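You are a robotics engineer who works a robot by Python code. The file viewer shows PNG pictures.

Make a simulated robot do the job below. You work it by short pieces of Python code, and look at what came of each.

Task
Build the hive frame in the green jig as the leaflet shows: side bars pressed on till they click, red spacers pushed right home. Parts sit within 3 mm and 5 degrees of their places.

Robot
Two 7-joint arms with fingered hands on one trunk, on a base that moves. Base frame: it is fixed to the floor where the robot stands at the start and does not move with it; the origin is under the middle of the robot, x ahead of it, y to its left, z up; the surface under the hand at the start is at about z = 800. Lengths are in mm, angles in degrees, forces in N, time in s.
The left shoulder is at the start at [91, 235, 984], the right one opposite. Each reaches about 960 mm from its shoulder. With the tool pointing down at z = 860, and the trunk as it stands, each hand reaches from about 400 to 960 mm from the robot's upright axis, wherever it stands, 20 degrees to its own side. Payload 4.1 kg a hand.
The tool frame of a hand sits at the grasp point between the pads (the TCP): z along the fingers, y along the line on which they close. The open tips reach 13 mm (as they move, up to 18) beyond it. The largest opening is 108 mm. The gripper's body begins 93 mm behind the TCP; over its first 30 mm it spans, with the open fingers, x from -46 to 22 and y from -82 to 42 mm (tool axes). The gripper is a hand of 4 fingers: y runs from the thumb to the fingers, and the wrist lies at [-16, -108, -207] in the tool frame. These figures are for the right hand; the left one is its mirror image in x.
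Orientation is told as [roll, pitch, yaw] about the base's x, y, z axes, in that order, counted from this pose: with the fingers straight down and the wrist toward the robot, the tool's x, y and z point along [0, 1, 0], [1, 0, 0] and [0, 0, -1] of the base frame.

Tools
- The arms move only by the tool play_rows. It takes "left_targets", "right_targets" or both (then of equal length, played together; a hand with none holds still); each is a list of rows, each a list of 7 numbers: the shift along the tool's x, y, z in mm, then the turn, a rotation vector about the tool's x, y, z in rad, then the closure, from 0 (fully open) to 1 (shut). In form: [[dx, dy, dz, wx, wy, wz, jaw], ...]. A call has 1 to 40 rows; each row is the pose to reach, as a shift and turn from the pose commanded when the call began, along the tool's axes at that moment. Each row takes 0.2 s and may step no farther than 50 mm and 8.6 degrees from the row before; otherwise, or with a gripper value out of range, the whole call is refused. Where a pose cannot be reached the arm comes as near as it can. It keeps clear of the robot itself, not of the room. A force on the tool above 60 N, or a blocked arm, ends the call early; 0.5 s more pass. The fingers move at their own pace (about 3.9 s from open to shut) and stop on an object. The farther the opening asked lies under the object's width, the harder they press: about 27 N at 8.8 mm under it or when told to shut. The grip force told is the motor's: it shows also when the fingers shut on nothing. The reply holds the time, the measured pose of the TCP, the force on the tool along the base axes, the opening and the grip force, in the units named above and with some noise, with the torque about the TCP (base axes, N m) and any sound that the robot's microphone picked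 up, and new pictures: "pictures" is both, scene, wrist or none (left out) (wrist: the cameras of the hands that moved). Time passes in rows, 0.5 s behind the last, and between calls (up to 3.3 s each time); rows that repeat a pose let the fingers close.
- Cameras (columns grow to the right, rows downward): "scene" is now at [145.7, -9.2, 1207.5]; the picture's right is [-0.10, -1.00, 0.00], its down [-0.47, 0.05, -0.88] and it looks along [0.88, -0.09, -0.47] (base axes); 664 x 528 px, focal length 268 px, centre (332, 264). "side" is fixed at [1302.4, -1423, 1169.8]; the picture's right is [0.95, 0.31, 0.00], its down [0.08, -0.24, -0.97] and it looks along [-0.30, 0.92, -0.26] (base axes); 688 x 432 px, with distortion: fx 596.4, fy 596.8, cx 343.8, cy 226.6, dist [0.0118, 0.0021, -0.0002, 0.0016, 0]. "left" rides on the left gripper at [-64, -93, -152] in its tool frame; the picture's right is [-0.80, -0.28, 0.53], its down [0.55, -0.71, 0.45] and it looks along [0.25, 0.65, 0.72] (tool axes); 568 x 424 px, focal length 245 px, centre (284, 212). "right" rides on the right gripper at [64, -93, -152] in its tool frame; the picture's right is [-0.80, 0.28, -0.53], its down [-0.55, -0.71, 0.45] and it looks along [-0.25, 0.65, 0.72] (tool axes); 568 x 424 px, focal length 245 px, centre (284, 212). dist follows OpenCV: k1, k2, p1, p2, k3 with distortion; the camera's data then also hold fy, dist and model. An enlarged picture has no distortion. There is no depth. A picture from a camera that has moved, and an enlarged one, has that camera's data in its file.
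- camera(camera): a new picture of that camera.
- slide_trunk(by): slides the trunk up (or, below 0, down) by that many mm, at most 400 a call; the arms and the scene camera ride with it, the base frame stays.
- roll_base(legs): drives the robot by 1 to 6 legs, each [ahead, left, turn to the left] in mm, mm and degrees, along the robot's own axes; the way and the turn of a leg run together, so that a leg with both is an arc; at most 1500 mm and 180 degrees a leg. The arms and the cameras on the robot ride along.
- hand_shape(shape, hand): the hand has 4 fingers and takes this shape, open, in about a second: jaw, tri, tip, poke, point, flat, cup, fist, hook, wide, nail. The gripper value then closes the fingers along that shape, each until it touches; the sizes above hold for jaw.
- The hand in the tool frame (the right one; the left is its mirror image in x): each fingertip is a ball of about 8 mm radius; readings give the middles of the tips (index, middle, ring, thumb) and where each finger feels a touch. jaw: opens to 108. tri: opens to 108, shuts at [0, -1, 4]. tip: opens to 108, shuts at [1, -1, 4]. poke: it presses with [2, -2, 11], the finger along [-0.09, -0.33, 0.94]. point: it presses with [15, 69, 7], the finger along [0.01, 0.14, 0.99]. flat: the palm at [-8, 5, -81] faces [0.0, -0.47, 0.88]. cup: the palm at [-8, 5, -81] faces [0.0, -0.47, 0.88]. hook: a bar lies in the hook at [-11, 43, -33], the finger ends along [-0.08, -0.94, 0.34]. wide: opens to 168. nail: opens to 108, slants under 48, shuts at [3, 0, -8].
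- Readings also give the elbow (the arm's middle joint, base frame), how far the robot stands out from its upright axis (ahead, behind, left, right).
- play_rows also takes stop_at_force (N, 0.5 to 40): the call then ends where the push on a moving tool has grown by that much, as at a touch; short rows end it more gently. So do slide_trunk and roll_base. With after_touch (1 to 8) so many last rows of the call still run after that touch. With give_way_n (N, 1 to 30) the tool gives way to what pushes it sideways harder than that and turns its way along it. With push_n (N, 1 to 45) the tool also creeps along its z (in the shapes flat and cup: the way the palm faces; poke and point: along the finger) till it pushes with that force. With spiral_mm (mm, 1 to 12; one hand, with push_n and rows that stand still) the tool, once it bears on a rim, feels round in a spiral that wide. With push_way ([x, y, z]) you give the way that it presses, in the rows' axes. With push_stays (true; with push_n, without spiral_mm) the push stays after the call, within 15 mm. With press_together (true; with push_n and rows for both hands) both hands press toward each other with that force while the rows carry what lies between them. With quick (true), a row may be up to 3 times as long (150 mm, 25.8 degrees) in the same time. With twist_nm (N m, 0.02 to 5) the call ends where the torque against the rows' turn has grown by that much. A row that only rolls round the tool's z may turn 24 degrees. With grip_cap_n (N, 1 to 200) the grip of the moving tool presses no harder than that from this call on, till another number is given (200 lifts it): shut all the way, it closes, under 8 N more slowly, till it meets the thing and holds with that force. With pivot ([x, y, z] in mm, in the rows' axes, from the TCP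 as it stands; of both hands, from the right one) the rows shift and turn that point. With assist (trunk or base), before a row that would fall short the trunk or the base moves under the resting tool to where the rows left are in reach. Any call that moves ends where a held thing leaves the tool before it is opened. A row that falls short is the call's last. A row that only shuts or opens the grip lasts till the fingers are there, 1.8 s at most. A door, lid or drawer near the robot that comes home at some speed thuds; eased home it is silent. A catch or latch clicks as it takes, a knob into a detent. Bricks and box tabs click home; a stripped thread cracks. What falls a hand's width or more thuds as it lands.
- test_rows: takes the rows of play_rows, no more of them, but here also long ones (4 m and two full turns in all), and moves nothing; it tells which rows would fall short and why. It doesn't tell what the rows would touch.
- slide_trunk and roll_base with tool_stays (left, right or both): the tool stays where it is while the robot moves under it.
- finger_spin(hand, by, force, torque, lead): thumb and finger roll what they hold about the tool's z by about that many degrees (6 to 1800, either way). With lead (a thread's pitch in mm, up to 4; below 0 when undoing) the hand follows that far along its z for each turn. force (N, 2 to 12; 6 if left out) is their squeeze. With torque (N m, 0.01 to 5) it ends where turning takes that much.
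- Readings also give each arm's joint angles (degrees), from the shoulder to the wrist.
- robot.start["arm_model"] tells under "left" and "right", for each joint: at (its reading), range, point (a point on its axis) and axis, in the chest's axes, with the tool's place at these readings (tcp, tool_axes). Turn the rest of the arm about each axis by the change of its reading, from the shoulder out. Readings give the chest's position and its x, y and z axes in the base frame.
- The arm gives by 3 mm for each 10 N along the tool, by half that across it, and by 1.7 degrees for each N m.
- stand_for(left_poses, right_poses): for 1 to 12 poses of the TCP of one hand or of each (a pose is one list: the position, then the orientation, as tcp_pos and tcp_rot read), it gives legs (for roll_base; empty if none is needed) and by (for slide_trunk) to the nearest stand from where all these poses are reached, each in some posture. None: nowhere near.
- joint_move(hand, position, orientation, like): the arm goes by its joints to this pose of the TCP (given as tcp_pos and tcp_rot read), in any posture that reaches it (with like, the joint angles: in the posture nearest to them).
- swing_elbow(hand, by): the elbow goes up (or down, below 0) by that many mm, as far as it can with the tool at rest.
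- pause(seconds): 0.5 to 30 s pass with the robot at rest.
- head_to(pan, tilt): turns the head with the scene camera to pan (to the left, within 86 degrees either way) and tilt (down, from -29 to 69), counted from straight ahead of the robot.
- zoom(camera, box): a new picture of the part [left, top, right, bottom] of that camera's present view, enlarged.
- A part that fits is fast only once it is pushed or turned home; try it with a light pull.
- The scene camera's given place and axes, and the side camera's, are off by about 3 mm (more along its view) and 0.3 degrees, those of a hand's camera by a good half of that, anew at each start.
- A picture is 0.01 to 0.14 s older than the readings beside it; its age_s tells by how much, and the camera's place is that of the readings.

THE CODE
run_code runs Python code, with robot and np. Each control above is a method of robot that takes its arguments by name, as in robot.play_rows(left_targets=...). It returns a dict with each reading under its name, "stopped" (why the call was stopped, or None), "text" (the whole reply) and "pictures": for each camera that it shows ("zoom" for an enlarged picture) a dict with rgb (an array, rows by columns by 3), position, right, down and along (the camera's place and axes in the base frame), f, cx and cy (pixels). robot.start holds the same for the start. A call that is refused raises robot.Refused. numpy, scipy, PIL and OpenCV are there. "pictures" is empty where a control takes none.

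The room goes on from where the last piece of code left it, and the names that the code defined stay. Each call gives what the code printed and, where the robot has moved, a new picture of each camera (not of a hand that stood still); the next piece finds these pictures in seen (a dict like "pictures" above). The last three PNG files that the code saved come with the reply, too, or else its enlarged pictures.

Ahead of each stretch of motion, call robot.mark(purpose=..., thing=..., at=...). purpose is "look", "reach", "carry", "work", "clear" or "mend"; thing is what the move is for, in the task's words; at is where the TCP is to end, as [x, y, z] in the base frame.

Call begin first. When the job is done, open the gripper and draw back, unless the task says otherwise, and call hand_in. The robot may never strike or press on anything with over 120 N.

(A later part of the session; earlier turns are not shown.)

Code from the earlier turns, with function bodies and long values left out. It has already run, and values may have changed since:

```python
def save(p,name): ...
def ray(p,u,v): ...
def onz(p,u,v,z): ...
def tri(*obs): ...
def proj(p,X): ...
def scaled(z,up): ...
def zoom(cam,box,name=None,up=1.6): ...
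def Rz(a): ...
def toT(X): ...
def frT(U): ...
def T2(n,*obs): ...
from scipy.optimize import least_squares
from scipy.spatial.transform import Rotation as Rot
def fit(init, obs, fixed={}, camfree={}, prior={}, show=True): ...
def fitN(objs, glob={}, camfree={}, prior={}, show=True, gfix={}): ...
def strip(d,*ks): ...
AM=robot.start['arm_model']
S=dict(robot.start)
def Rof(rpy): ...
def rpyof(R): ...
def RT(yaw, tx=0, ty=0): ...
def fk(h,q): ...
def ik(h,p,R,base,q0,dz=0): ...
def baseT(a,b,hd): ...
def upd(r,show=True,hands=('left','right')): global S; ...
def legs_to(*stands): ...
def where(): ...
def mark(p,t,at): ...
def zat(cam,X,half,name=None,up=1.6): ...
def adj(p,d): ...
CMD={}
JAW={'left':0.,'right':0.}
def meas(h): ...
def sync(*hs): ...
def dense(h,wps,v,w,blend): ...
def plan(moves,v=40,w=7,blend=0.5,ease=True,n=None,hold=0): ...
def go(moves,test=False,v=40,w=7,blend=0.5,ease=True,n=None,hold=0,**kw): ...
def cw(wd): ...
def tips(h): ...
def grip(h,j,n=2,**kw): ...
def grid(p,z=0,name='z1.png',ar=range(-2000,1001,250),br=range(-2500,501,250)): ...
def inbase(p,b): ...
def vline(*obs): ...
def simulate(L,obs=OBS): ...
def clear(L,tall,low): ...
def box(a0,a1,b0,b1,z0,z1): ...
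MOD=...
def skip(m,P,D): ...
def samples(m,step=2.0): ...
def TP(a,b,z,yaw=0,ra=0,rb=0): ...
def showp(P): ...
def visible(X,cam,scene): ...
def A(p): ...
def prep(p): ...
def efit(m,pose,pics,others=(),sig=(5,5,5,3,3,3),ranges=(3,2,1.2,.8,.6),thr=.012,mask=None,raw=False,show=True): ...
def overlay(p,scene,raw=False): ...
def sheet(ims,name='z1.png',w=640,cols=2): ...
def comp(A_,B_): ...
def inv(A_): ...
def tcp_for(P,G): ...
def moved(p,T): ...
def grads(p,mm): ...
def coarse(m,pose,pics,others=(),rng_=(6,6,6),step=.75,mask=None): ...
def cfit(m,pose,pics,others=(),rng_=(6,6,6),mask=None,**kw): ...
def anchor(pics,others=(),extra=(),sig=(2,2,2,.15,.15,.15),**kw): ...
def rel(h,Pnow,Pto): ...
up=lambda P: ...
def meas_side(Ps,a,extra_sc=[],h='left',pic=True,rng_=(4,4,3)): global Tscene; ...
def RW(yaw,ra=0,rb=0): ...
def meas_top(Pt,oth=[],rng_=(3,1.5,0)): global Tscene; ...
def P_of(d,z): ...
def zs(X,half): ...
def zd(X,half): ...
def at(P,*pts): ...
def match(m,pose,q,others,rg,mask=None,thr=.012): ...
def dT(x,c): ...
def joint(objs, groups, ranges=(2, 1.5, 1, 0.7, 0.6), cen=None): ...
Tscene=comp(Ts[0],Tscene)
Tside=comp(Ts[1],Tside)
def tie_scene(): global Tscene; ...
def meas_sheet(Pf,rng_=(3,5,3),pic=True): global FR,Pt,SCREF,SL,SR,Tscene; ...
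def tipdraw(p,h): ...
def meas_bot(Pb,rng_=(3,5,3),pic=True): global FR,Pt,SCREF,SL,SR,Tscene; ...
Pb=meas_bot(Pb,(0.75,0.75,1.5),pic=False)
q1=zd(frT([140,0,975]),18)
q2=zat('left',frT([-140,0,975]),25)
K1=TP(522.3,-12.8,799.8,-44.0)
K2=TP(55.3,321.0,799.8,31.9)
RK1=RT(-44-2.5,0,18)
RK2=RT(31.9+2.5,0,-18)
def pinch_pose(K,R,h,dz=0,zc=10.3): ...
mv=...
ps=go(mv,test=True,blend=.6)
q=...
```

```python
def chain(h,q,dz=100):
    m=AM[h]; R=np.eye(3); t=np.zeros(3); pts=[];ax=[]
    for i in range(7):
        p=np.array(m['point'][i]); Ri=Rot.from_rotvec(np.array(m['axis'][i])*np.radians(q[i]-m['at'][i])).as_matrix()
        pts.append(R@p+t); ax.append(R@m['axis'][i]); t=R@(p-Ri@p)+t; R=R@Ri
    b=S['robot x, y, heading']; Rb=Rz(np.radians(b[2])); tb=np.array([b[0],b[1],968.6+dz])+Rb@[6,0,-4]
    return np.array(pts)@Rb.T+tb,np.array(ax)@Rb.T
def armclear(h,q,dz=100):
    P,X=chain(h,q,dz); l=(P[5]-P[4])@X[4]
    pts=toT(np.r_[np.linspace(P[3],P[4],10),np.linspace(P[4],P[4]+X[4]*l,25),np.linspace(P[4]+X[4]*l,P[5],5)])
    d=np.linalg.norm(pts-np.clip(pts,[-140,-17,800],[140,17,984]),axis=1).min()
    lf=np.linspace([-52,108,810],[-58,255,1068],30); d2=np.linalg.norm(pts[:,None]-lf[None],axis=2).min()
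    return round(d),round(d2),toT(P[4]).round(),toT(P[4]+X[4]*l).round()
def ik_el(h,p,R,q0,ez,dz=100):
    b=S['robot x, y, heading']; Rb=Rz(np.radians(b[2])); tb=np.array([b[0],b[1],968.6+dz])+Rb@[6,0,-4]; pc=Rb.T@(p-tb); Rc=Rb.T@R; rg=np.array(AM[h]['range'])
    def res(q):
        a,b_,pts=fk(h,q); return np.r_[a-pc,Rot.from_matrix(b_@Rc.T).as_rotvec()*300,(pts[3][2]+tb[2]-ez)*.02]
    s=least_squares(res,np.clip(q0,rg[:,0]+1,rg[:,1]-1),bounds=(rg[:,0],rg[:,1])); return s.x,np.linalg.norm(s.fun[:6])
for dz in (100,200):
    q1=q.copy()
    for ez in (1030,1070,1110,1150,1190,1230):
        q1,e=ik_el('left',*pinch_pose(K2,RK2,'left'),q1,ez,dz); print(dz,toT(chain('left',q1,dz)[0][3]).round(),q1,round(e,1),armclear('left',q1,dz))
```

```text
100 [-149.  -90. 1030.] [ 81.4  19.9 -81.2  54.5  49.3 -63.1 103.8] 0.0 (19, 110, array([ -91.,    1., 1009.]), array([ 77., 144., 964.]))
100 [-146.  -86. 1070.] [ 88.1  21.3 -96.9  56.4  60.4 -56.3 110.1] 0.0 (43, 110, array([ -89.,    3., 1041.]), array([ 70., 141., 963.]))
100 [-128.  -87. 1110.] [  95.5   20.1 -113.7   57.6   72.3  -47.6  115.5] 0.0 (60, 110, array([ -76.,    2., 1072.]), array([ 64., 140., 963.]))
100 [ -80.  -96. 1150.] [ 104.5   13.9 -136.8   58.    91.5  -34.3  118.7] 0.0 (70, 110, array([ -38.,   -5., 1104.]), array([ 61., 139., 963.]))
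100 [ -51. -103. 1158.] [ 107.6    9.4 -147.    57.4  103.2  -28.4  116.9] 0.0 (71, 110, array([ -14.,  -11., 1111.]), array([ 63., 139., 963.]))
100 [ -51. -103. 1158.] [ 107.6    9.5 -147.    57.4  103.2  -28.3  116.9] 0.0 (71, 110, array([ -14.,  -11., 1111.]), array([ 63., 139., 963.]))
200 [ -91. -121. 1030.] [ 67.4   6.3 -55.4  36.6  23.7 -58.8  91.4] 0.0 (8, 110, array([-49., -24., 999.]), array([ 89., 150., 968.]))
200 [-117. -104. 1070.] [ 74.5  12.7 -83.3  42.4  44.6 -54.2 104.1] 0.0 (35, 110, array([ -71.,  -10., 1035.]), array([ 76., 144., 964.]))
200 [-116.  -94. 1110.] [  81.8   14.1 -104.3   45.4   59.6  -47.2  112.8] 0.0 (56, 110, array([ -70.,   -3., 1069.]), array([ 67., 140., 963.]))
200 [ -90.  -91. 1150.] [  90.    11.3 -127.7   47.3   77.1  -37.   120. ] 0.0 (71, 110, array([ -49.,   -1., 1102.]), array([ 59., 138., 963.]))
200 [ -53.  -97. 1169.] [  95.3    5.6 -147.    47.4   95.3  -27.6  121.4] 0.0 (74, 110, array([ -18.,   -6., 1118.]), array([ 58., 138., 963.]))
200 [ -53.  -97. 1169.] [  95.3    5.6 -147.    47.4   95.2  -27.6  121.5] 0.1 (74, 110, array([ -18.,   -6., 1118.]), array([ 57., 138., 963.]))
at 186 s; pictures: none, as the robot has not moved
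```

```python
B_=list(S['robot x, y, heading']); w0=where()
for da,db in [(0,0),(0,40),(0,100)]:
    S['robot x, y, heading']=baseT(w0[0]+da,w0[1]+db,w0[2]); print('base',da,db)
    for h,K,yaw,t,ez in [('right',K2,29.4,18,1100),('right',K2,29.4,14,1100),('left',K1,-41.5,-18,1050),('left',K1,-41.5,-18,1110),('left',K2,34.4,-18,1150+db*.7)]:
        q0=np.array([85,32,-49,38,-121,69,-159.]) if h=='right' else (np.array([94,30,-68,70,90,-57,40.]) if K is K1 else q)
        q1,e=ik_el(h,*pinch_pose(K,RT(yaw,0,t),h),q0,ez); print('  ',h,t,toT(chain(h,q1)[0][3]).round(),q1,round(e,1),armclear(h,q1))
    for h,s,q0 in [('left',-1,np.array([78,53,-78,135,47,-88,100.])),('right',1,np.array([66,52,-55,118,-127,76,-95.]))]:
        for a in (148,195):
            q1,e=ik_el(h,*pinch_pose(TP(s*a,0,840),RT(0,0,s*18),h),q0,1080); print('   lug',h,toT(chain(h,q1)[0][3]).round(),q1,round(e,1),armclear(h,q1))
S['robot x, y, heading']=B_
```

```text
base 0 0
   right 18 [ 344.  -88. 1027.] [  79.1   22.2  -66.7   35.9  -89.7   44.1 -172. ] 70.9 (163, 217, array([ 322.,   20., 1015.]), array([216., 217., 999.]))
   right 14 [ 337.  -86. 1036.] [  80.8   21.7  -70.4   35.3  -89.8   43.4 -172. ] 65.2 (158, 208, array([ 314.,   21., 1024.]), array([ 207.,  217., 1005.]))
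   left -18 [  69. -151. 1050.] [ 94.1 -12.2 -84.5  57.6  69.9 -41.7  63.2] 0.0 (111, 365, array([ 171., -114., 1029.]), array([ 390., -101.,  981.]))
   left -18 [  87. -162. 1110.] [ 106.4  -12.2 -101.7   58.5   87.1  -28.1   68.5] 0.0 (146, 405, array([ 184., -122., 1076.]), array([ 385., -100.,  978.]))
   left -18 [ -80.  -96. 1150.] [ 104.5   13.9 -136.8   58.    91.5  -34.3  118.7] 0.0 (70, 110, array([ -38.,   -5., 1104.]), array([ 61., 139., 963.]))
   lug left [-496. -317. 1080.] [ 54.6  82.3 -66.  136.2  45.9 -52.5  87.8] 0.0 (140, 350, array([-415., -247., 1054.]), array([-213., -160., 1009.]))
   lug left [-511. -354. 1080.] [ 45.4  86.6 -56.2 134.1  51.6 -48.7  79.1] 0.0 (173, 376, array([-439., -273., 1056.]), array([-251., -159., 1013.]))
   lug right [ 555. -160. 1080.] [  74.8   56.7  -66.9  118.6 -124.8   68.4  -90.1] 0.0 (139, 405, array([ 459., -106., 1081.]), array([ 240.,  -56., 1083.]))
   lug right [ 595. -194. 1080.] [  70.8   63.8  -64.4  120.  -122.5   64.6  -95.5] 0.0 (174, 444, array([ 505., -129., 1080.]), array([ 293.,  -56., 1081.]))
base 0 40
   right 18 [ 361.  -50. 1022.] [  77.6   24.4  -65.6   41.2  -89.7   46.2 -172. ] 45.6 (188, 221, array([ 334.,   57., 1011.]), array([219., 249., 997.]))
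   right 14 [ 355.  -47. 1033.] [  79.6   24.1  -69.3   40.7  -89.7   45.6 -172. ] 39.7 (184, 211, array([ 327.,   59., 1021.]), array([ 210.,  249., 1004.]))
   left -18 [  57. -104. 1050.] [ 93.5 -10.1 -85.4  67.3  62.1 -44.1  73.9] 0.0 (79, 322, array([ 162.,  -80., 1026.]), array([380., -97., 975.]))
   left -18 [  72. -111. 1110.] [105.   -9.5 -99.1  68.3  71.9 -31.6  82.5] 0.0 (115, 362, array([ 172.,  -85., 1071.]), array([372., -93., 971.]))
   left -18 [-118.  -57. 1178.] [ 106.4   20.9 -131.8   73.2   74.7  -38.4  133. ] 0.0 (85, 110, array([ -69.,   23., 1121.]), array([ 45., 137., 964.]))
   lug left [-507. -302. 1080.] [ 48.9  85.5 -62.2 142.8  42.7 -54.1  90.7] 0.0 (140, 350, array([-422., -237., 1053.]), array([-216., -160., 1008.]))
   lug left [-520. -344. 1080.] [ 35.8  89.7 -48.3 140.4  48.9 -49.7  81.4] 0.0 (173, 375, array([-445., -267., 1055.]), array([-253., -159., 1012.]))
   lug right [ 559. -123. 1080.] [  74.4   57.4  -66.3  126.  -126.5   72.5  -84.5] 0.0 (138, 401, array([ 457.,  -80., 1082.]), array([ 234.,  -56., 1085.]))
   lug right [ 602. -161. 1080.] [  69.8   65.2  -63.3  127.6 -124.4   68.2  -90.3] 0.0 (174, 441, array([ 506., -107., 1081.]), array([ 287.,  -56., 1083.]))
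base 0 100
   right 18 [ 391.    5. 1013.] [  74.8   28.2  -64.1   50.2  -89.4   48.6 -172. ] 10.1 (230, 233, array([ 356.,  109., 1002.]), array([227., 292., 993.]))
   right 14 [ 385.    8. 1027.] [  77.3   28.1  -68.4   49.7  -88.9   47.8 -172. ] 3.8 (226, 223, array([ 348.,  112., 1015.]), array([ 217.,  293., 1001.]))
   left -18 [  51.  -40. 1050.] [ 93.3  -9.2 -86.4  78.   53.8 -48.6  86. ] 0.0 (47, 270, array([ 158.,  -36., 1024.]), array([369., -91., 969.]))
   left -18 [  65.  -47. 1110.] [104.3  -8.3 -97.   78.8  59.2 -37.4  96.1] 0.0 (90, 308, array([ 166.,  -38., 1068.]), array([361., -83., 966.]))
   left -18 [-132.   -9. 1220.] [ 112.    24.5 -135.1   89.7   63.8  -39.6  149.4] 0.0 (105, 97, array([ -82.,   58., 1148.]), array([ 27., 139., 969.]))
   lug left [-477. -240. 1224.] [ 111.8   89.3 -147.   144.     7.6  -32.5  126. ] 17.1 (133, 340, array([-419., -189., 1145.]), array([-262., -135.,  994.]))
   lug left [-499. -298. 1208.] [ 112.3   98.8 -147.   144.    16.3  -29.5  110.9] 8.7 (172, 371, array([-446., -234., 1136.]), array([-290., -149.,  998.]))
   lug right [ 556.  -61. 1080.] [  74.6   56.9  -65.9  136.5 -128.3   79.6  -75.7] 0.0 (136, 396, array([ 448.,  -38., 1082.]), array([ 224.,  -57., 1087.]))
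   lug right [ 606. -106. 1080.] [  69.1   66.   -62.1  138.5 -126.5   74.4  -82. ] 0.0 (172, 435, array([ 502.,  -69., 1082.]), array([ 278.,  -56., 1085.]))
at 186 s; pictures: none, as the robot has not moved
```

```python
mark('reach','red spacer',pinch_pose(K2,RK2,'left')[0])
r=go(mv,blend=.6)
def rep(h='left'): print('   elbow',toT(S[h+'_elbow']),S[h+'_joint angles'],armclear(h,np.array(S[h+'_joint angles']),S['chest position'][2]-968.6),S[h+'_fingertips'])
rep(); rep('right')
```

```text
t 190.2 stopped: None
   left joints allow a turn about the tool's z of : [90.0, -20.0]
   right joints allow a turn about the tool's z of : [360.0, -40.0]
   stops so far : 1
   right T [523.  -12.5 840.8] yaw,ra,rb [-45.1  12.8  12.9] F [-0.3  1.2  0.4] M [0.0, 0.04, 0.01] w 56.4 gf 0.0
   left T [ 56.4 321.2 953.4] yaw,ra,rb [ 32.9  10.2 -14.7] F [-0.1 -0.3 -0.1] M [0.03, -0.01, 0.05] w 55.8 gf 0.0
   elbow [-161.   -86.5 1120.2] [92.9, 25.5, -79.9, 59.9, 59.2, -71.0, 99.9] (132, 152, array([ -97.,    2., 1118.]), array([  79.,  140., 1107.])) [[-0.2, 36.3, 4.0], [10.0, -4.3, -51.0], [27.3, -7.9, -59.6], [2.4, -35.9, 3.5]]
   elbow [ 690.4 -388.7 1168.6] [66.0, 99.1, -74.8, 120.2, -124.5, 58.4, -73.8] (384, 644, array([ 656., -285., 1137.]), array([ 530., -110., 1076.])) [[0.2, 35.3, 4.9], [-9.0, -3.4, -51.6], [-27.0, -8.1, -59.0], [-3.5, -35.6, 2.9]]
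at 190 s; pictures: scene, right, left, side
```

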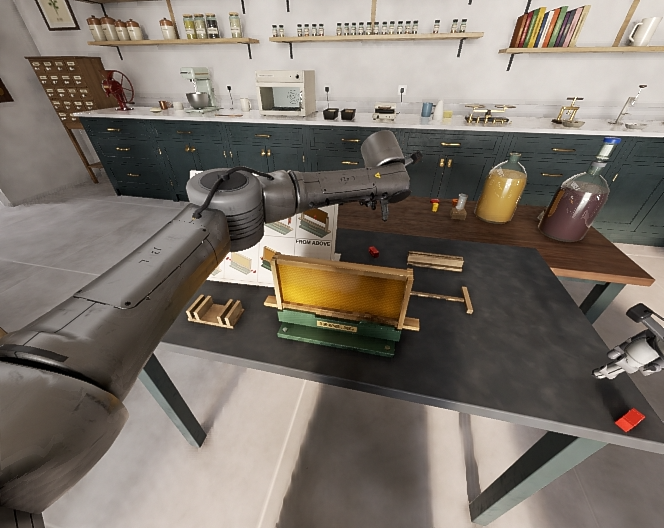

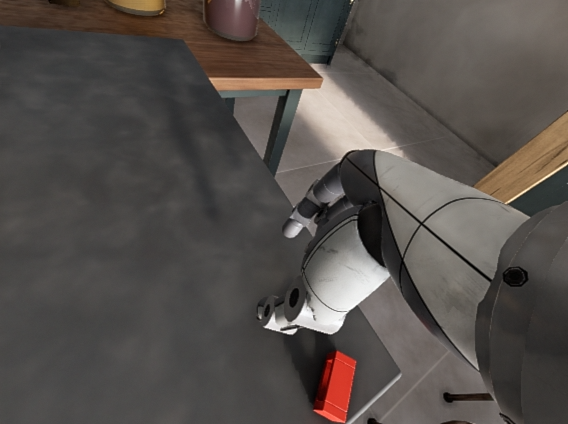

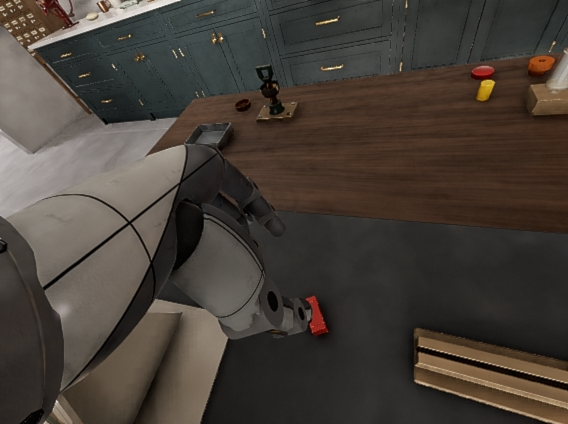

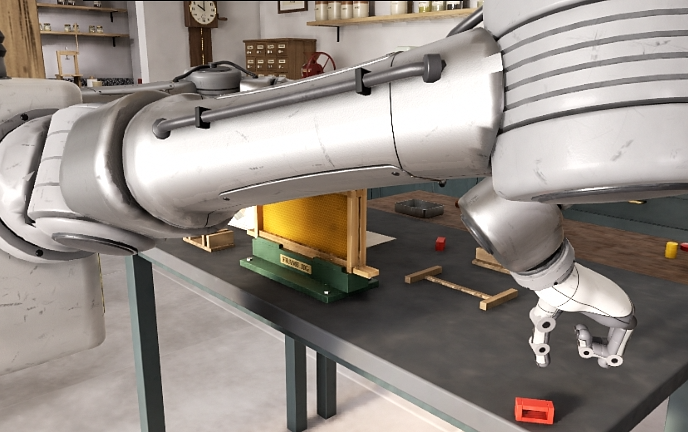

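```python
tie_scene()
fs=moved(dict(seen['scene'],cam='scene'),Tscene); fd=moved(dict(seen['side'],cam='side'),Tside)
x,_=tri((fs,630,419),(fd,534,411)); print(toT(x),_)
n1=zd(x,30); n2=zs(x,35); n3=zat('right',x,32)
save(n1,'z1.png'); save(n3,'z2.png')
print('table corner',toT(onz(A(dict(seen['right'],cam='right')),400,375,800)))
```

```text
[ 528.5 -102.1  808.9] [1.5, 1.5]
table corner [ 586.  -128.6  800. ]
at 190 s; pictures: z1.png, z2.png
```

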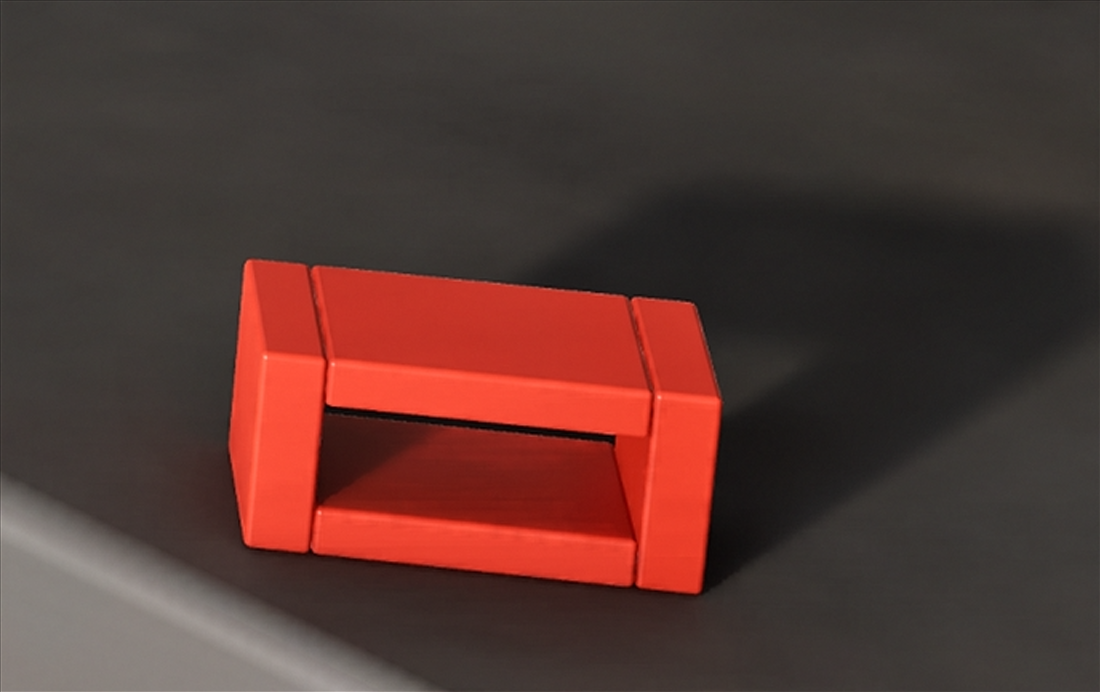

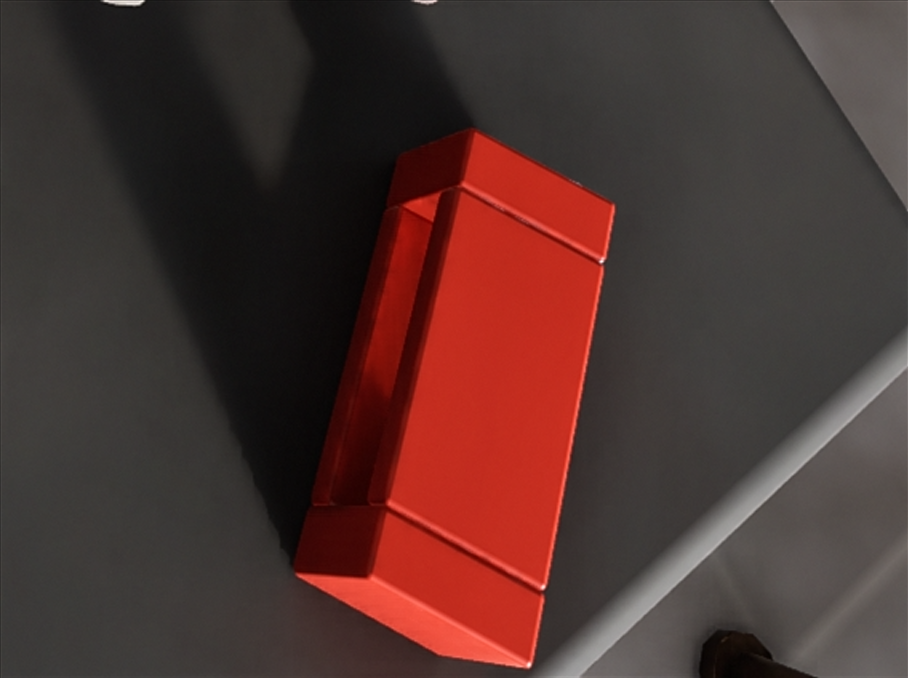

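```python
o1=[(n1,[(246,259,'-t,-W,H'),(265,354,'t,-W,H'),(722,398,'t,W,H'),(696,302,'-t,W,H'),(245,548,'t,-W,0'),(701,597,'t,W,0'),(325,404,'t,-wi,H-k'),(648,437,'t,wi,H-k'),(316,507,'t,-wi,k'),(637,540,'t,wi,k')])]
o3=[(A(n3),[(473,127,'-t,W,H'),(616,205,'t,W,H'),(532,670,'t,-W,H'),(370,577,'-t,-W,H'),(293,573,'-t,-W,0'),(399,154,'-t,W,0')])]
d1,_=fit(dict(x=x[0],y=x[1],th=-90,t=8,W=19,H=19,wi=13.4,k=4.4),o1,fixed=dict(z=799.8)); print(showp(P_of(d1,799.8)))
d3,_=fit(dict(x=x[0],y=x[1],th=-90,t=8,W=19,H=19),o3,fixed=dict(z=799.8)); print(showp(P_of(d3,799.8)))
Ks=cfit('sp',P_of(d1,799.8),[n2],rng_=(6,6,0),sig=(4,4,.1,.1,.1,2))
k2l=zat('left',at(K2,[0,0,9]),35); Kl=cfit('sp',K2,[k2l],rng_=(6,6,0),sig=(4,4,.1,.1,.1,2))
k2d=zd(at(K2,[0,0,9]),35); cfit('sp',K2,[k2d],rng_=(6,6,0),sig=(4,4,.1,.1,.1,2))
sheet([overlay(n2,[('sp',Ks)]),overlay(k2l,[('sp',Kl)])],w=480)
```

```text
x=1327.54(0.05), y=-810.48(0.27), th=-83.14(0.26), t=7.65(0.13), W=19.12(0.06), H=19.35(0.20), wi=13.46(0.07), k=4.61(0.14)
  res px [0.5 3.3 0.6 0.5 0.5 2.3 1.6 0.8 1.1 1.1]
[529.02, -104.85, 799.8, -52.93, 0.0, 0.0]
x=1326.32(0.10), y=-808.39(0.13), th=-83.08(0.19), t=7.92(0.09), W=19.05(0.07), H=18.95(0.39)
  res px [0.2 1.  1.  2.2 0.4 1.3]
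[526.91, -103.65, 799.8, -52.87, 0.0, 0.0]
sp [528.89, -102.21, 799.8, -52.67, -0.0, 0.0] n [92] med 0.082
sp [53.66, 318.47, 799.8, 32.11, 0.0, 0.0] n [84] med 0.053
sp [59.37, 319.64, 799.8, 31.72, -0.02, -0.01] n [90] med 0.101
at 190 s; pictures: z1.png
```

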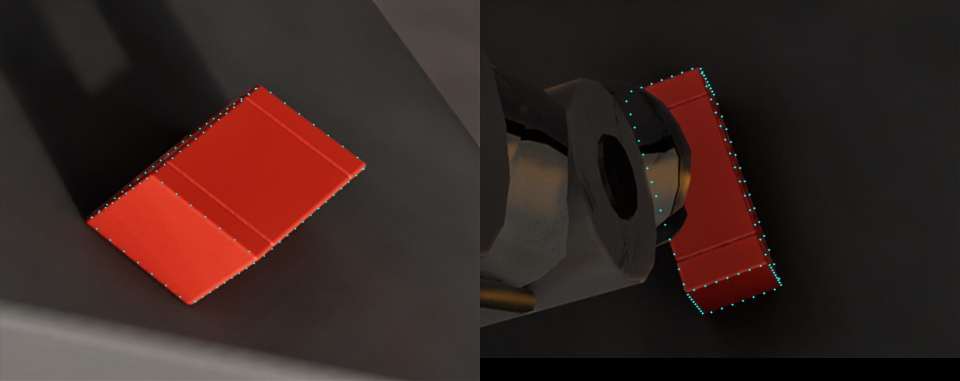

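```python
MOD['sp']=[box(-7.95,7.95,-19,19,0,18.95)]
K1=TP(528,-103.3,799.8,-52.9); K2=TP(55.0,320,799.8,31.9)
RK1=RT(-52.9-2.5,0,18); RK2=RT(31.9+2,0,-18)
r=upd(robot.swing_elbow(hand='left',by=105),hands=['left']); rep(); sync()
mv={'right':[(*pinch_pose(TP(526,-70,799.8),RK1,'right',36),cw(56)),(*pinch_pose(K1,RK1,'right',28),cw(56))],'left':[(*pinch_pose(K2,RK2,'left',45),cw(56))]}
ps=go(mv,test=True,v=22)
```

```text
t 191.7 stopped: None
   stops so far : 1
   left T [ 57.7 323.2 953.2] yaw,ra,rb [ 32.9  10.1 -14.9] F [ 0.3  0.4 -1. ] M [-0.02, -0.02, 0.02] w 55.8 gf 0.0
   elbow [-107.7 -112.2 1227.4] [113.3, 22.0, -124.7, 61.5, 94.8, -45.8, 107.3] (166, 152, array([ -57.,  -18., 1202.]), array([  72.,  138., 1105.])) [[-0.2, 36.3, 4.0], [10.0, -4.3, -51.0], [27.3, -7.9, -59.6], [2.4, -35.9, 3.5]]
7 every row is in reach
left fingertips at the last pose, as now bent (base frame): [[1127.0, -168.0, 854.0], [1103.0, -210.0, 904.0], [1084.0, -215.0, 907.0], [1128.0, -240.0, 854.0]]
right fingertips at the last pose, as now bent (base frame): [[1362.0, -806.0, 838.0], [1325.0, -834.0, 887.0], [1323.0, -854.0, 890.0], [1292.0, -814.0, 838.0]]
at 192 s; pictures: scene, side
```

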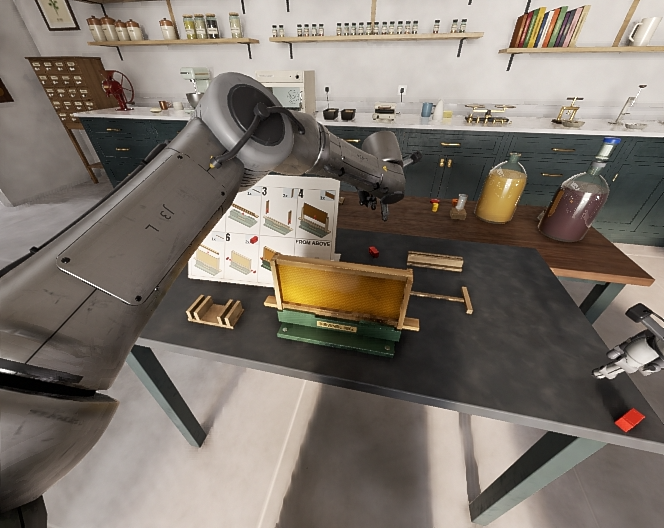

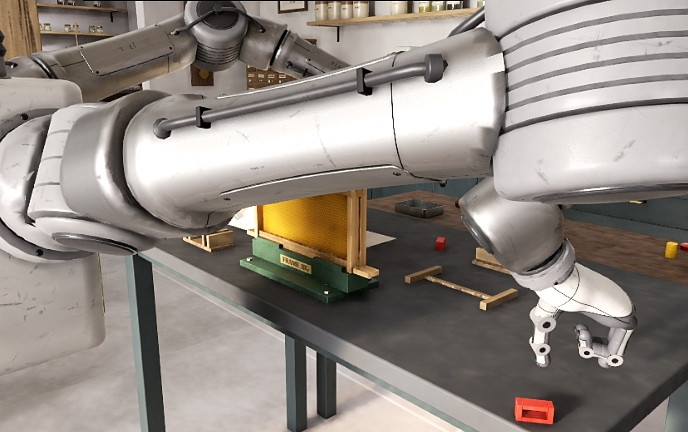

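```python
mark('reach','red spacer',pinch_pose(K1,RK1,'right')[0])
r=go(mv,v=22); rep(); rep('right')
k1r=zat('right',at(K1,[0,0,15]),40); k2l=zat('left',at(K2,[0,0,15]),40)
Kr=cfit('sp',K1,[k1r],rng_=(6,6,0),sig=(4,4,.1,.1,.1,2)); Kl=cfit('sp',K2,[k2l],rng_=(6,6,0),sig=(4,4,.1,.1,.1,2))
h1=zd(at(K1,[0,0,25]),40); h2=zd(at(K2,[0,0,30]),50)
Kd1=cfit('sp',K1,[h1],rng_=(6,6,0),sig=(4,4,.1,.1,.1,2))
sheet([overlay(k1r,[('sp',Kr)]),overlay(k2l,[('sp',Kl)]),tipdraw(h1,'right'),tipdraw(h2,'left')],w=560)
```

```text
t 194.4 stopped: None
   left joints allow a turn about the tool's z of : [90.0, -30.0]
   right joints allow a turn about the tool's z of : [260.0, -60.0]
   stops so far : 1
   right T [ 529.8 -103.5  842.7] yaw,ra,rb [-53.9  14.9  10.6] F [-0.  -0.6  0.1] M [0.0, 0.01, -0.01] w 56.5 gf 0.0
   left T [ 51.  318.8 856.8] yaw,ra,rb [ 32.9  10.1 -15. ] F [0.5 0.2 0.4] M [0.02, -0.03, 0.02] w 55.8 gf 0.0
   elbow [-127.6  -93.5 1170.9] [104.4, 22.3, -122.7, 64.2, 80.1, -43.6, 118.0] (94, 115, array([ -76.,   -6., 1130.]), array([  54.,  131., 1009.])) [[-0.2, 36.3, 4.0], [10.0, -4.3, -51.0], [27.3, -7.9, -59.6], [2.4, -35.9, 3.5]]
   elbow [ 694.5 -443.7 1190.6] [62.9, 108.3, -74.3, 135.7, -129.2, 65.1, -58.5] (409, 673, array([ 649., -348., 1153.]), array([ 507., -192., 1076.])) [[0.2, 35.3, 4.9], [-9.0, -3.4, -51.6], [-27.0, -8.1, -59.0], [-3.5, -35.6, 2.9]]
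sp [525.97, -105.66, 799.8, -52.45, 0.01, 0.01] n [82] med 0.102
sp [55.7, 319.54, 799.8, 32.13, -0.0, -0.01] n [85] med 0.097
sp [528.62, -104.34, 799.81, -52.91, -0.02, 0.0] n [90] med 0.094
at 194 s; pictures: scene, right, left, side, z1.png
```

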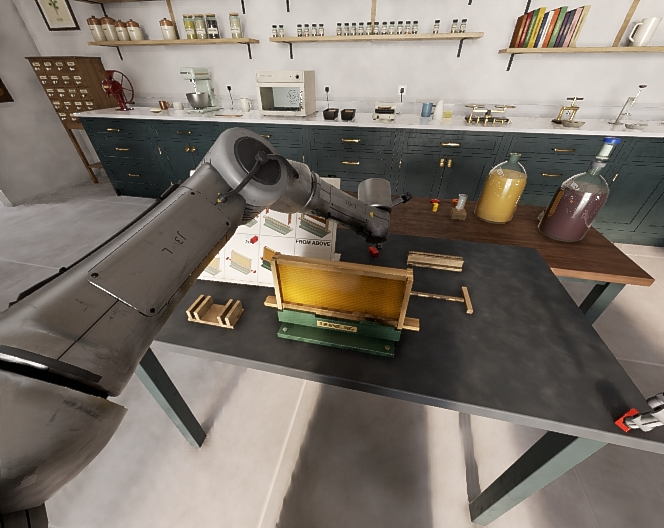

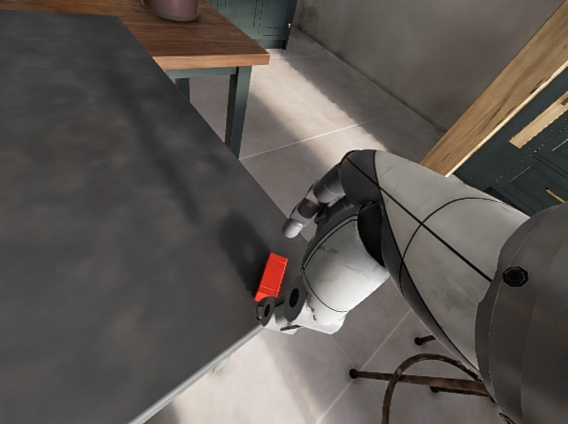

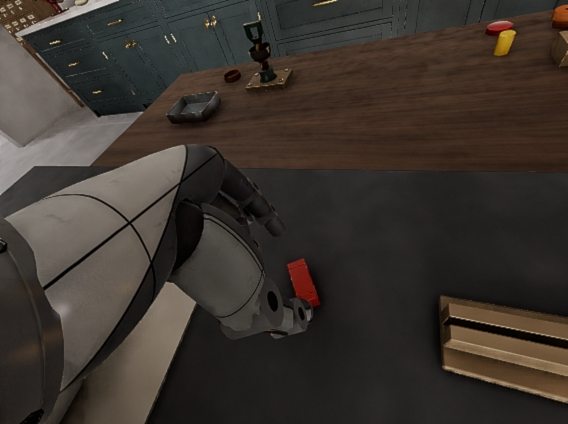

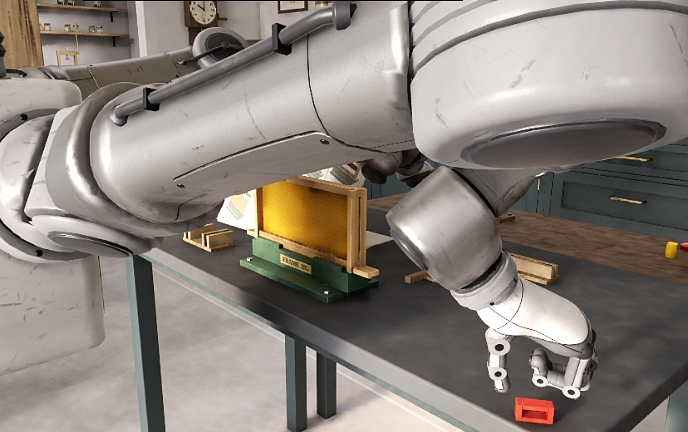

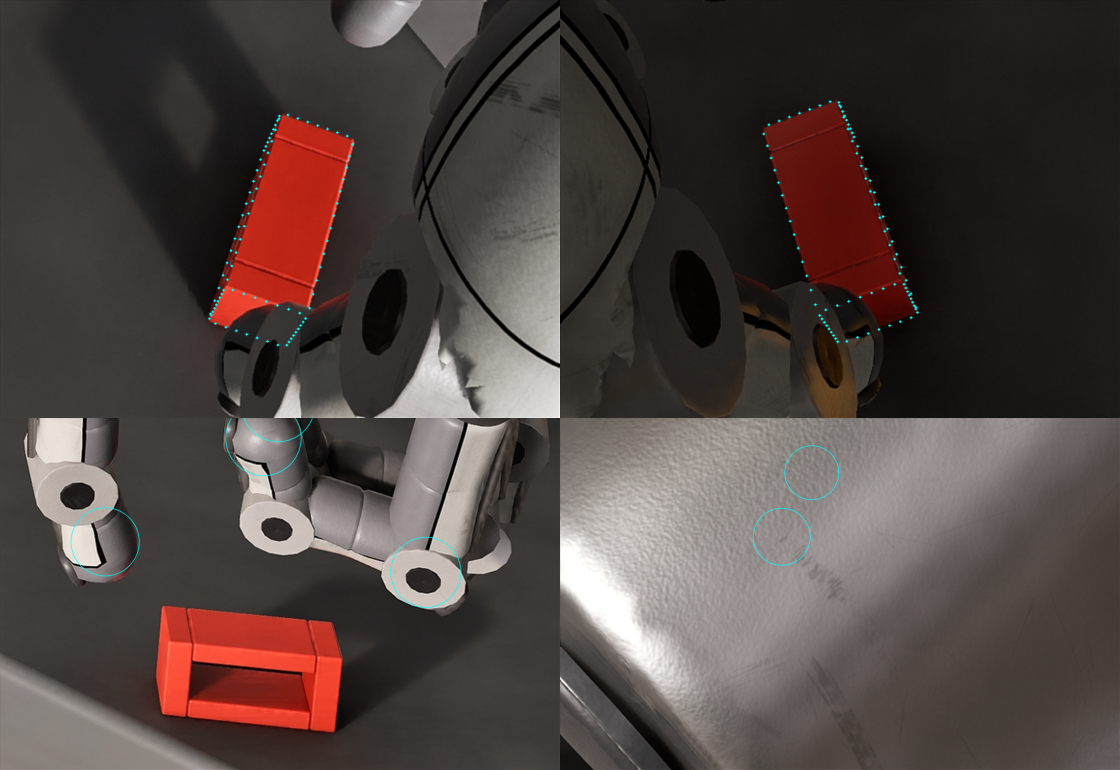

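```python
pR,RR=meas('right'); o,d=ray(A(h1),422/560*1100,(580-418)/560*1100); ot=(o-pR)@RR; dt=d@RR
for xx in(-38,-48): X=ot+dt*(xx-ot[0])/dt[0]; print('ring knuckle',X,(RR@X)[2])
K1=TP(528.3,-104.0,799.8,-52.8); K2=TP(55.5,319.7,799.8,32.0); sync()
mv={'right':[(*pinch_pose(K1,RK1,'right',14),cw(54)),(*pinch_pose(K1,RK1,'right',0.8),cw(48))],'left':[(*pinch_pose(K2,RK2,'left',20),cw(54)),(*pinch_pose(K2,RK2,'left',0.6),cw(48))]}
mark('reach','red spacer',pinch_pose(K2,RK2,'left')[0])
r=go(mv,v=8,blend=.3,stop_at_force=3); rep(); rep('right')
for h,K in(('left',K2),('right',K1)): print(h,(tips(h)[[0,3]]-K[0])@K[1])
```

```text
ring knuckle [-38.   25.9 -33.7] 20.175341568497867
ring knuckle [-48.   23.6 -44.5] 27.31199321655461
t 197.2 stopped: stopped in row 8 (right hand): the force on the tool changed by as much as was asked; the commanded pose now lies on the row's line, as far along as the tool got
   right_touch : [None, None, None, [-9.5, -35.2, 12.4]]
   left joints allow a turn about the tool's z of : [90.0, -20.0]
   right joints allow a turn about the tool's z of : [260.0, -70.0]
   stops so far : 1
   stopped in row 8 (right hand) : the force on the tool changed by as much as was asked; the commanded pose now lies on the row's line, as far along as the tool got
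   right T [ 527.8 -104.5  815.6] yaw,ra,rb [-53.9  14.8  10.7] F [0.6 0.4 0.6] M [0.01, 0.02, -0.03] w 48.4 gf 0.1
   left T [ 54.9 320.6 815.6] yaw,ra,rb [ 32.5   9.3 -15. ] F [ 0.3 -0.9 -0.5] M [0.02, 0.0, 0.02] w 47.9 gf 0.1
   elbow [-118.3  -92.5 1139. ] [100.1, 19.9, -122.5, 60.7, 77.9, -42.4, 118.4] (68, 108, array([ -71.,   -1., 1093.]), array([ 56., 134., 968.])) [[-0.3, 32.0, 4.3], [10.0, -4.3, -51.0], [27.3, -7.9, -59.6], [1.9, -31.4, 2.3]]
   elbow [ 694.9 -427.4 1179.4] [60.0, 105.7, -75.7, 135.7, -134.3, 65.0, -54.6] (405, 665, array([ 648., -337., 1135.]), array([ 502., -191., 1048.])) [[-0.3, 32.2, 4.2], [-9.0, -3.4, -51.6], [-27.0, -8.1, -59.0], [-3.1, -31.8, 2.2]]
left [[  0.6  33.1  11.6]
 [ -0.2 -30.3  13.3]]
right [[  0.5  31.5  11.7]
 [  1.  -32.5  12.8]]
at 197 s; pictures: scene, right, left, side
```

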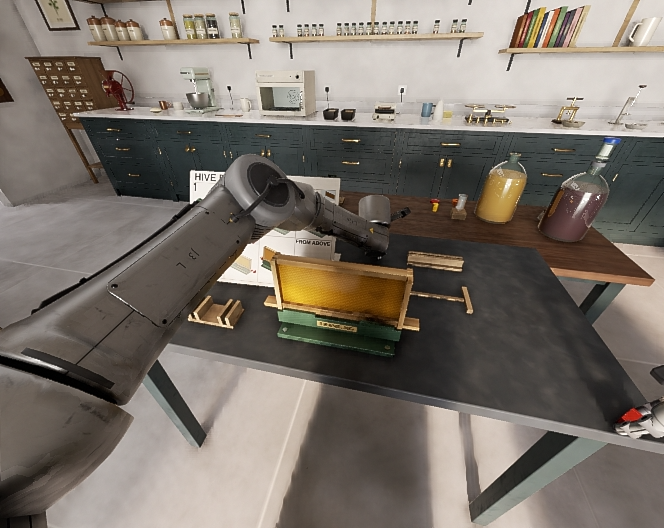

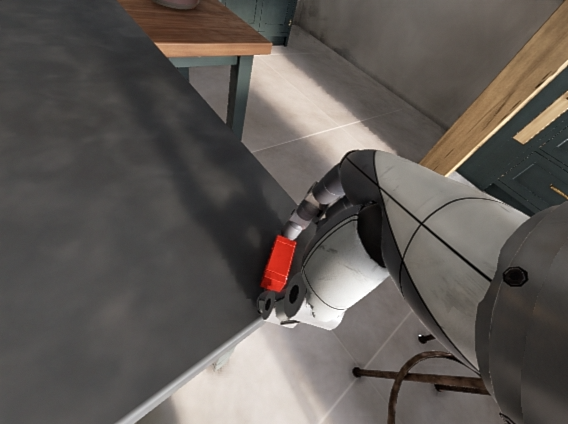

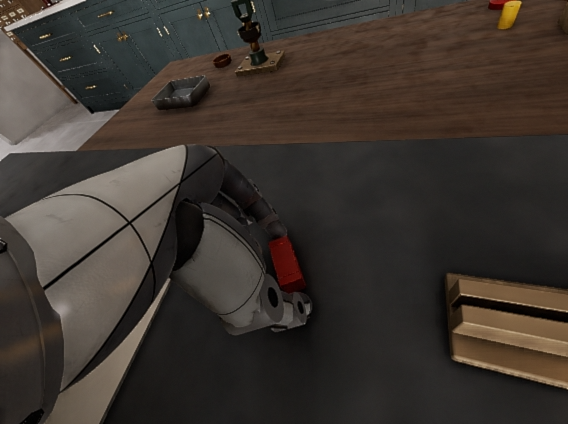

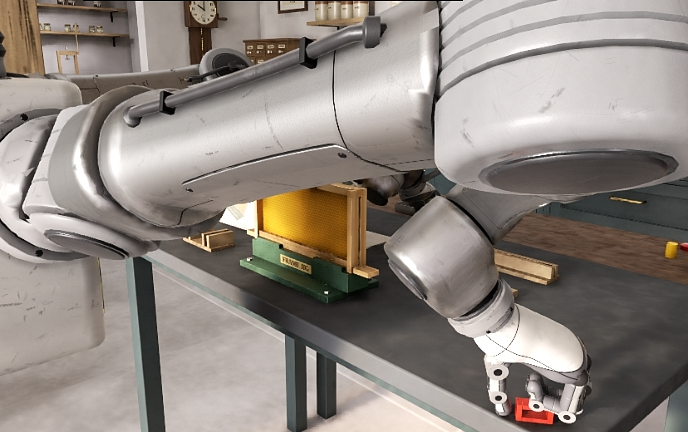

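```python
j=cw(28)
r=upd(robot.play_rows(left_targets=[[0,0,0,0,0,0,j]]*2,right_targets=[[0,0,0,0,0,0,j]]*2,grip_cap_n=13)); JAW['left']=JAW['right']=j
print(S['left_fingertips'],S['right_fingertips'])
k1r=zat('right',at(K1,[0,0,15]),35); k2l=zat('left',at(K2,[0,0,15]),35)
sheet([k1r['rgb'],k2l['rgb']],w=560)
```

```text
t 198.9 stopped: None
   left_mean force : [-0.27, 0.01, -0.02]
   left_touch : [[-0.4, 19.2, 3.8], None, None, [0.1, -18.3, 3.4]]
   right_mean force : [-0.15, -0.03, 0.76]
   right_touch : [[0.1, 17.9, 3.9], None, None, [-1.9, -20.1, 4.0]]
   left joints allow a turn about the tool's z of : [90.0, -20.0]
   right joints allow a turn about the tool's z of : [260.0, -70.0]
   stops so far : 1
   left T [ 55.  320.7 815.6] yaw,ra,rb [ 32.5   9.3 -15. ] F [ 0.6  0.4 -1. ] M [-0.02, -0.05, 0.05] w 32.9 gf 13.2
   right T [ 528.1 -104.8  815.3] yaw,ra,rb [-53.9  14.9  10.2] F [-0.3 -0.7  0.1] M [0.01, -0.01, -0.02] w 36.1 gf 5.3
[[-0.8, 24.1, 4.6], [9.2, -4.2, -58.8], [26.7, -7.2, -67.5], [1.8, -24.0, 2.7]] [[-0.2, 24.2, 3.6], [-9.3, -3.7, -58.6], [-26.8, -7.2, -66.3], [-2.1, -25.9, 3.4]]
at 199 s; pictures: scene, right, left, side, z1.png
```

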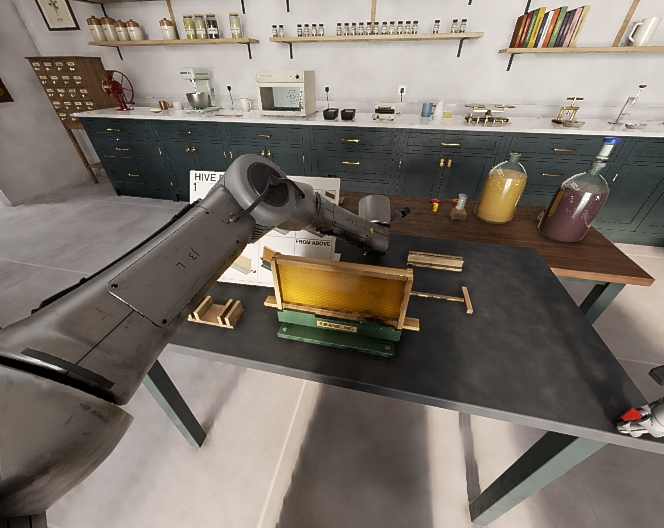

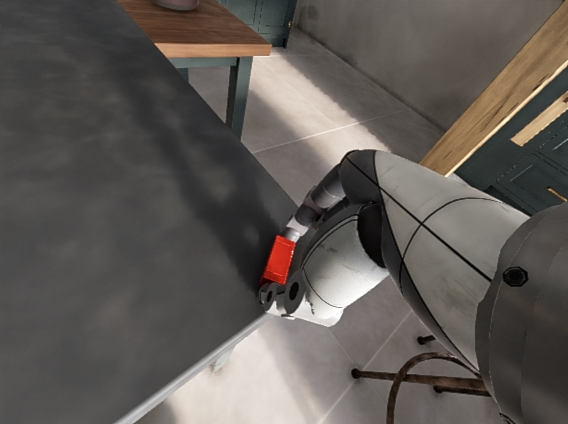

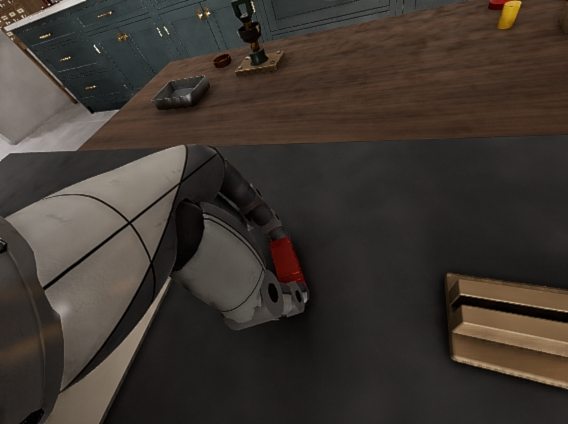

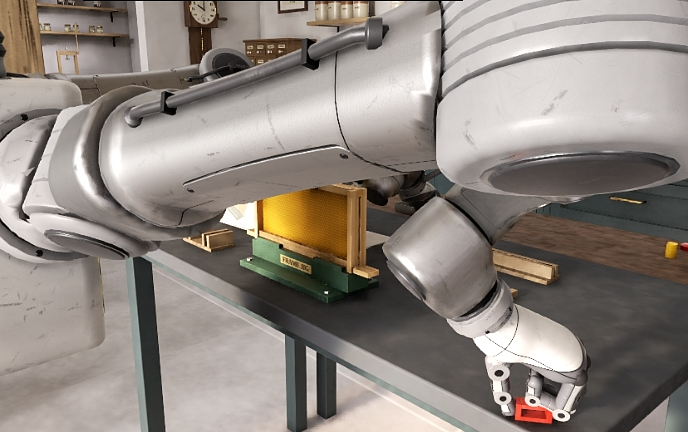

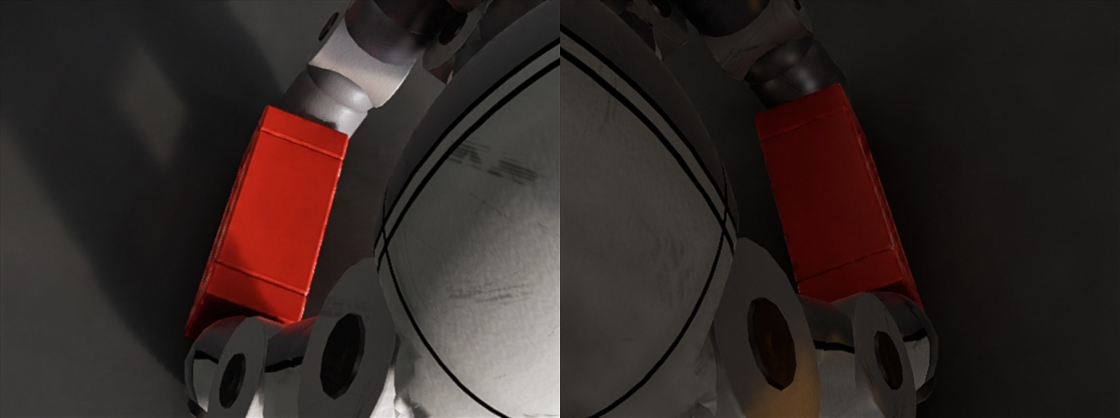

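```python
sync()
G={'left':comp(inv(meas('left')),TP(55.2,320.4,799.8,32)),'right':comp(inv(meas('right')),TP(528,-104.5,799.8,-52.8))}
tf=lambda h,*a: tcp_for(TP(*a),G[h])
mv={'left':[tf('left',58,320,900,32),tf('left',70,200,1045,24),tf('left',50,50,1055,12),tf('left',-205,-5,1035,0),tf('left',-203,0,870,0),tf('left',-194,0,840,0)],
    'right':[tf('right',528,-104,850,-52.8),tf('right',250,-5,860,0),tf('right',194,-.5,840,0)]}
ps=go(mv,test=True,blend=.45); print([toT(p[0]).round().tolist() for p in ps['left']])
```

```text
25 every row is in reach
left fingertips at the last pose, as now bent (base frame): [[769.0, -337.0, 849.0], [730.0, -348.0, 907.0], [711.0, -341.0, 909.0], [743.0, -378.0, 849.0]]
right fingertips at the last pose, as now bent (base frame): [[1103.0, -530.0, 851.0], [1112.0, -569.0, 908.0], [1127.0, -582.0, 910.0], [1078.0, -573.0, 851.0]]
[[55.0, 321.0, 829.0], [56.0, 321.0, 855.0], [57.0, 320.0, 893.0], [59.0, 308.0, 928.0], [61.0, 285.0, 959.0], [64.0, 260.0, 989.0], [66.0, 235.0, 1019.0], [68.0, 209.0, 1048.0], [67.0, 177.0, 1062.0], [62.0, 138.0, 1065.0], [56.0, 100.0, 1068.0], [49.0, 63.0, 1070.0], [22.0, 45.0, 1069.0], [-16.0, 36.0, 1066.0], [-54.0, 28.0, 1063.0], [-92.0, 20.0, 1060.0], [-130.0, 12.0, 1057.0], [-168.0, 3.0, 1054.0], [-198.0, -3.0, 1044.0], [-204.0, -3.0, 1011.0], [-204.0, -2.0, 972.0], [-204.0, -1.0, 933.0], [-202.0, 0.0, 894.0], [-197.0, 0.0, 868.0], [-194.0, 0.0, 856.0]]
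at 199 s; pictures: scene, side
```

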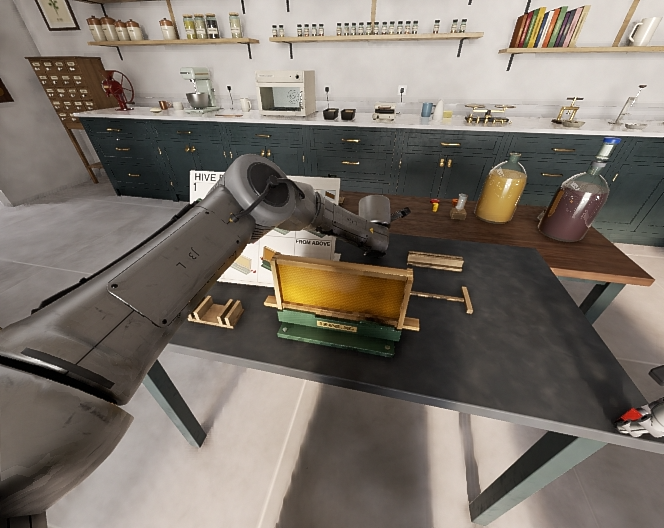

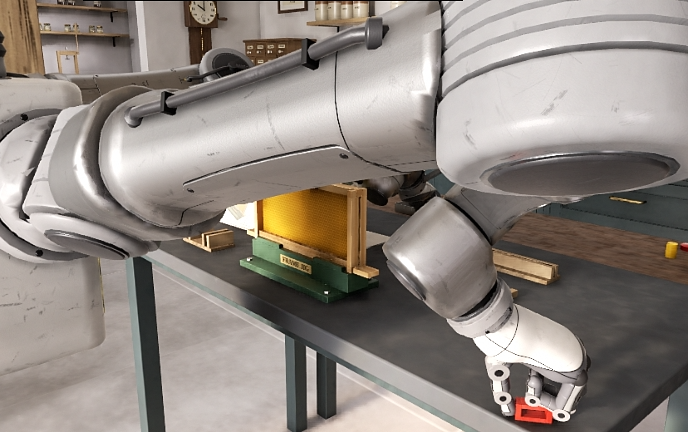

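```python
mark('carry','red spacers',tf('right',148,0,840,0)[0])
r=go(mv,blend=.45); rep(); rep('right')
```

```text
t 205.1 stopped: None
   left_touch : [[-0.8, 19.3, 5.1], None, None, [1.2, -19.8, 2.1]]
   right_touch : [[-0.6, 18.6, 4.5], None, None, [-2.2, -20.3, 2.6]]
   left joints allow a turn about the tool's z of : [360.0, -160.0]
   right joints allow a turn about the tool's z of : [300.0, -40.0]
   stops so far : 1
   left T [-194.2   -1.8  853.7] yaw,ra,rb [  1.6   0.5 -18. ] F [ 0.4 -0.2  0.7] M [-0.01, -0.01, -0.01] w 32.8 gf 12.7
   right T [193.7   1.6 855.1] yaw,ra,rb [-2.6  1.2 18.1] F [-0.5  0.1  0.9] M [-0.03, -0.02, 0.01] w 35.3 gf 5.2
   elbow [-484.  -336.1 1193.5] [95.5, 90.6, -120.3, 133.9, 33.2, -31.7, 103.5] (175, 379, array([-431., -265., 1128.]), array([-272., -167., 1004.])) [[-0.8, 24.1, 4.6], [8.9, -3.6, -63.9], [27.4, -3.9, -70.9], [1.4, -25.3, 2.7]]
   elbow [ 589.2 -187.6 1104.7] [76.1, 64.0, -70.2, 121.7, -124.2, 64.7, -88.1] (172, 440, array([ 495., -128., 1097.]), array([ 280.,  -65., 1084.])) [[-0.2, 24.2, 3.6], [-9.4, -3.5, -63.2], [-26.6, -4.4, -70.4], [-2.1, -25.9, 3.4]]
at 205 s; pictures: scene, right, left, side
```

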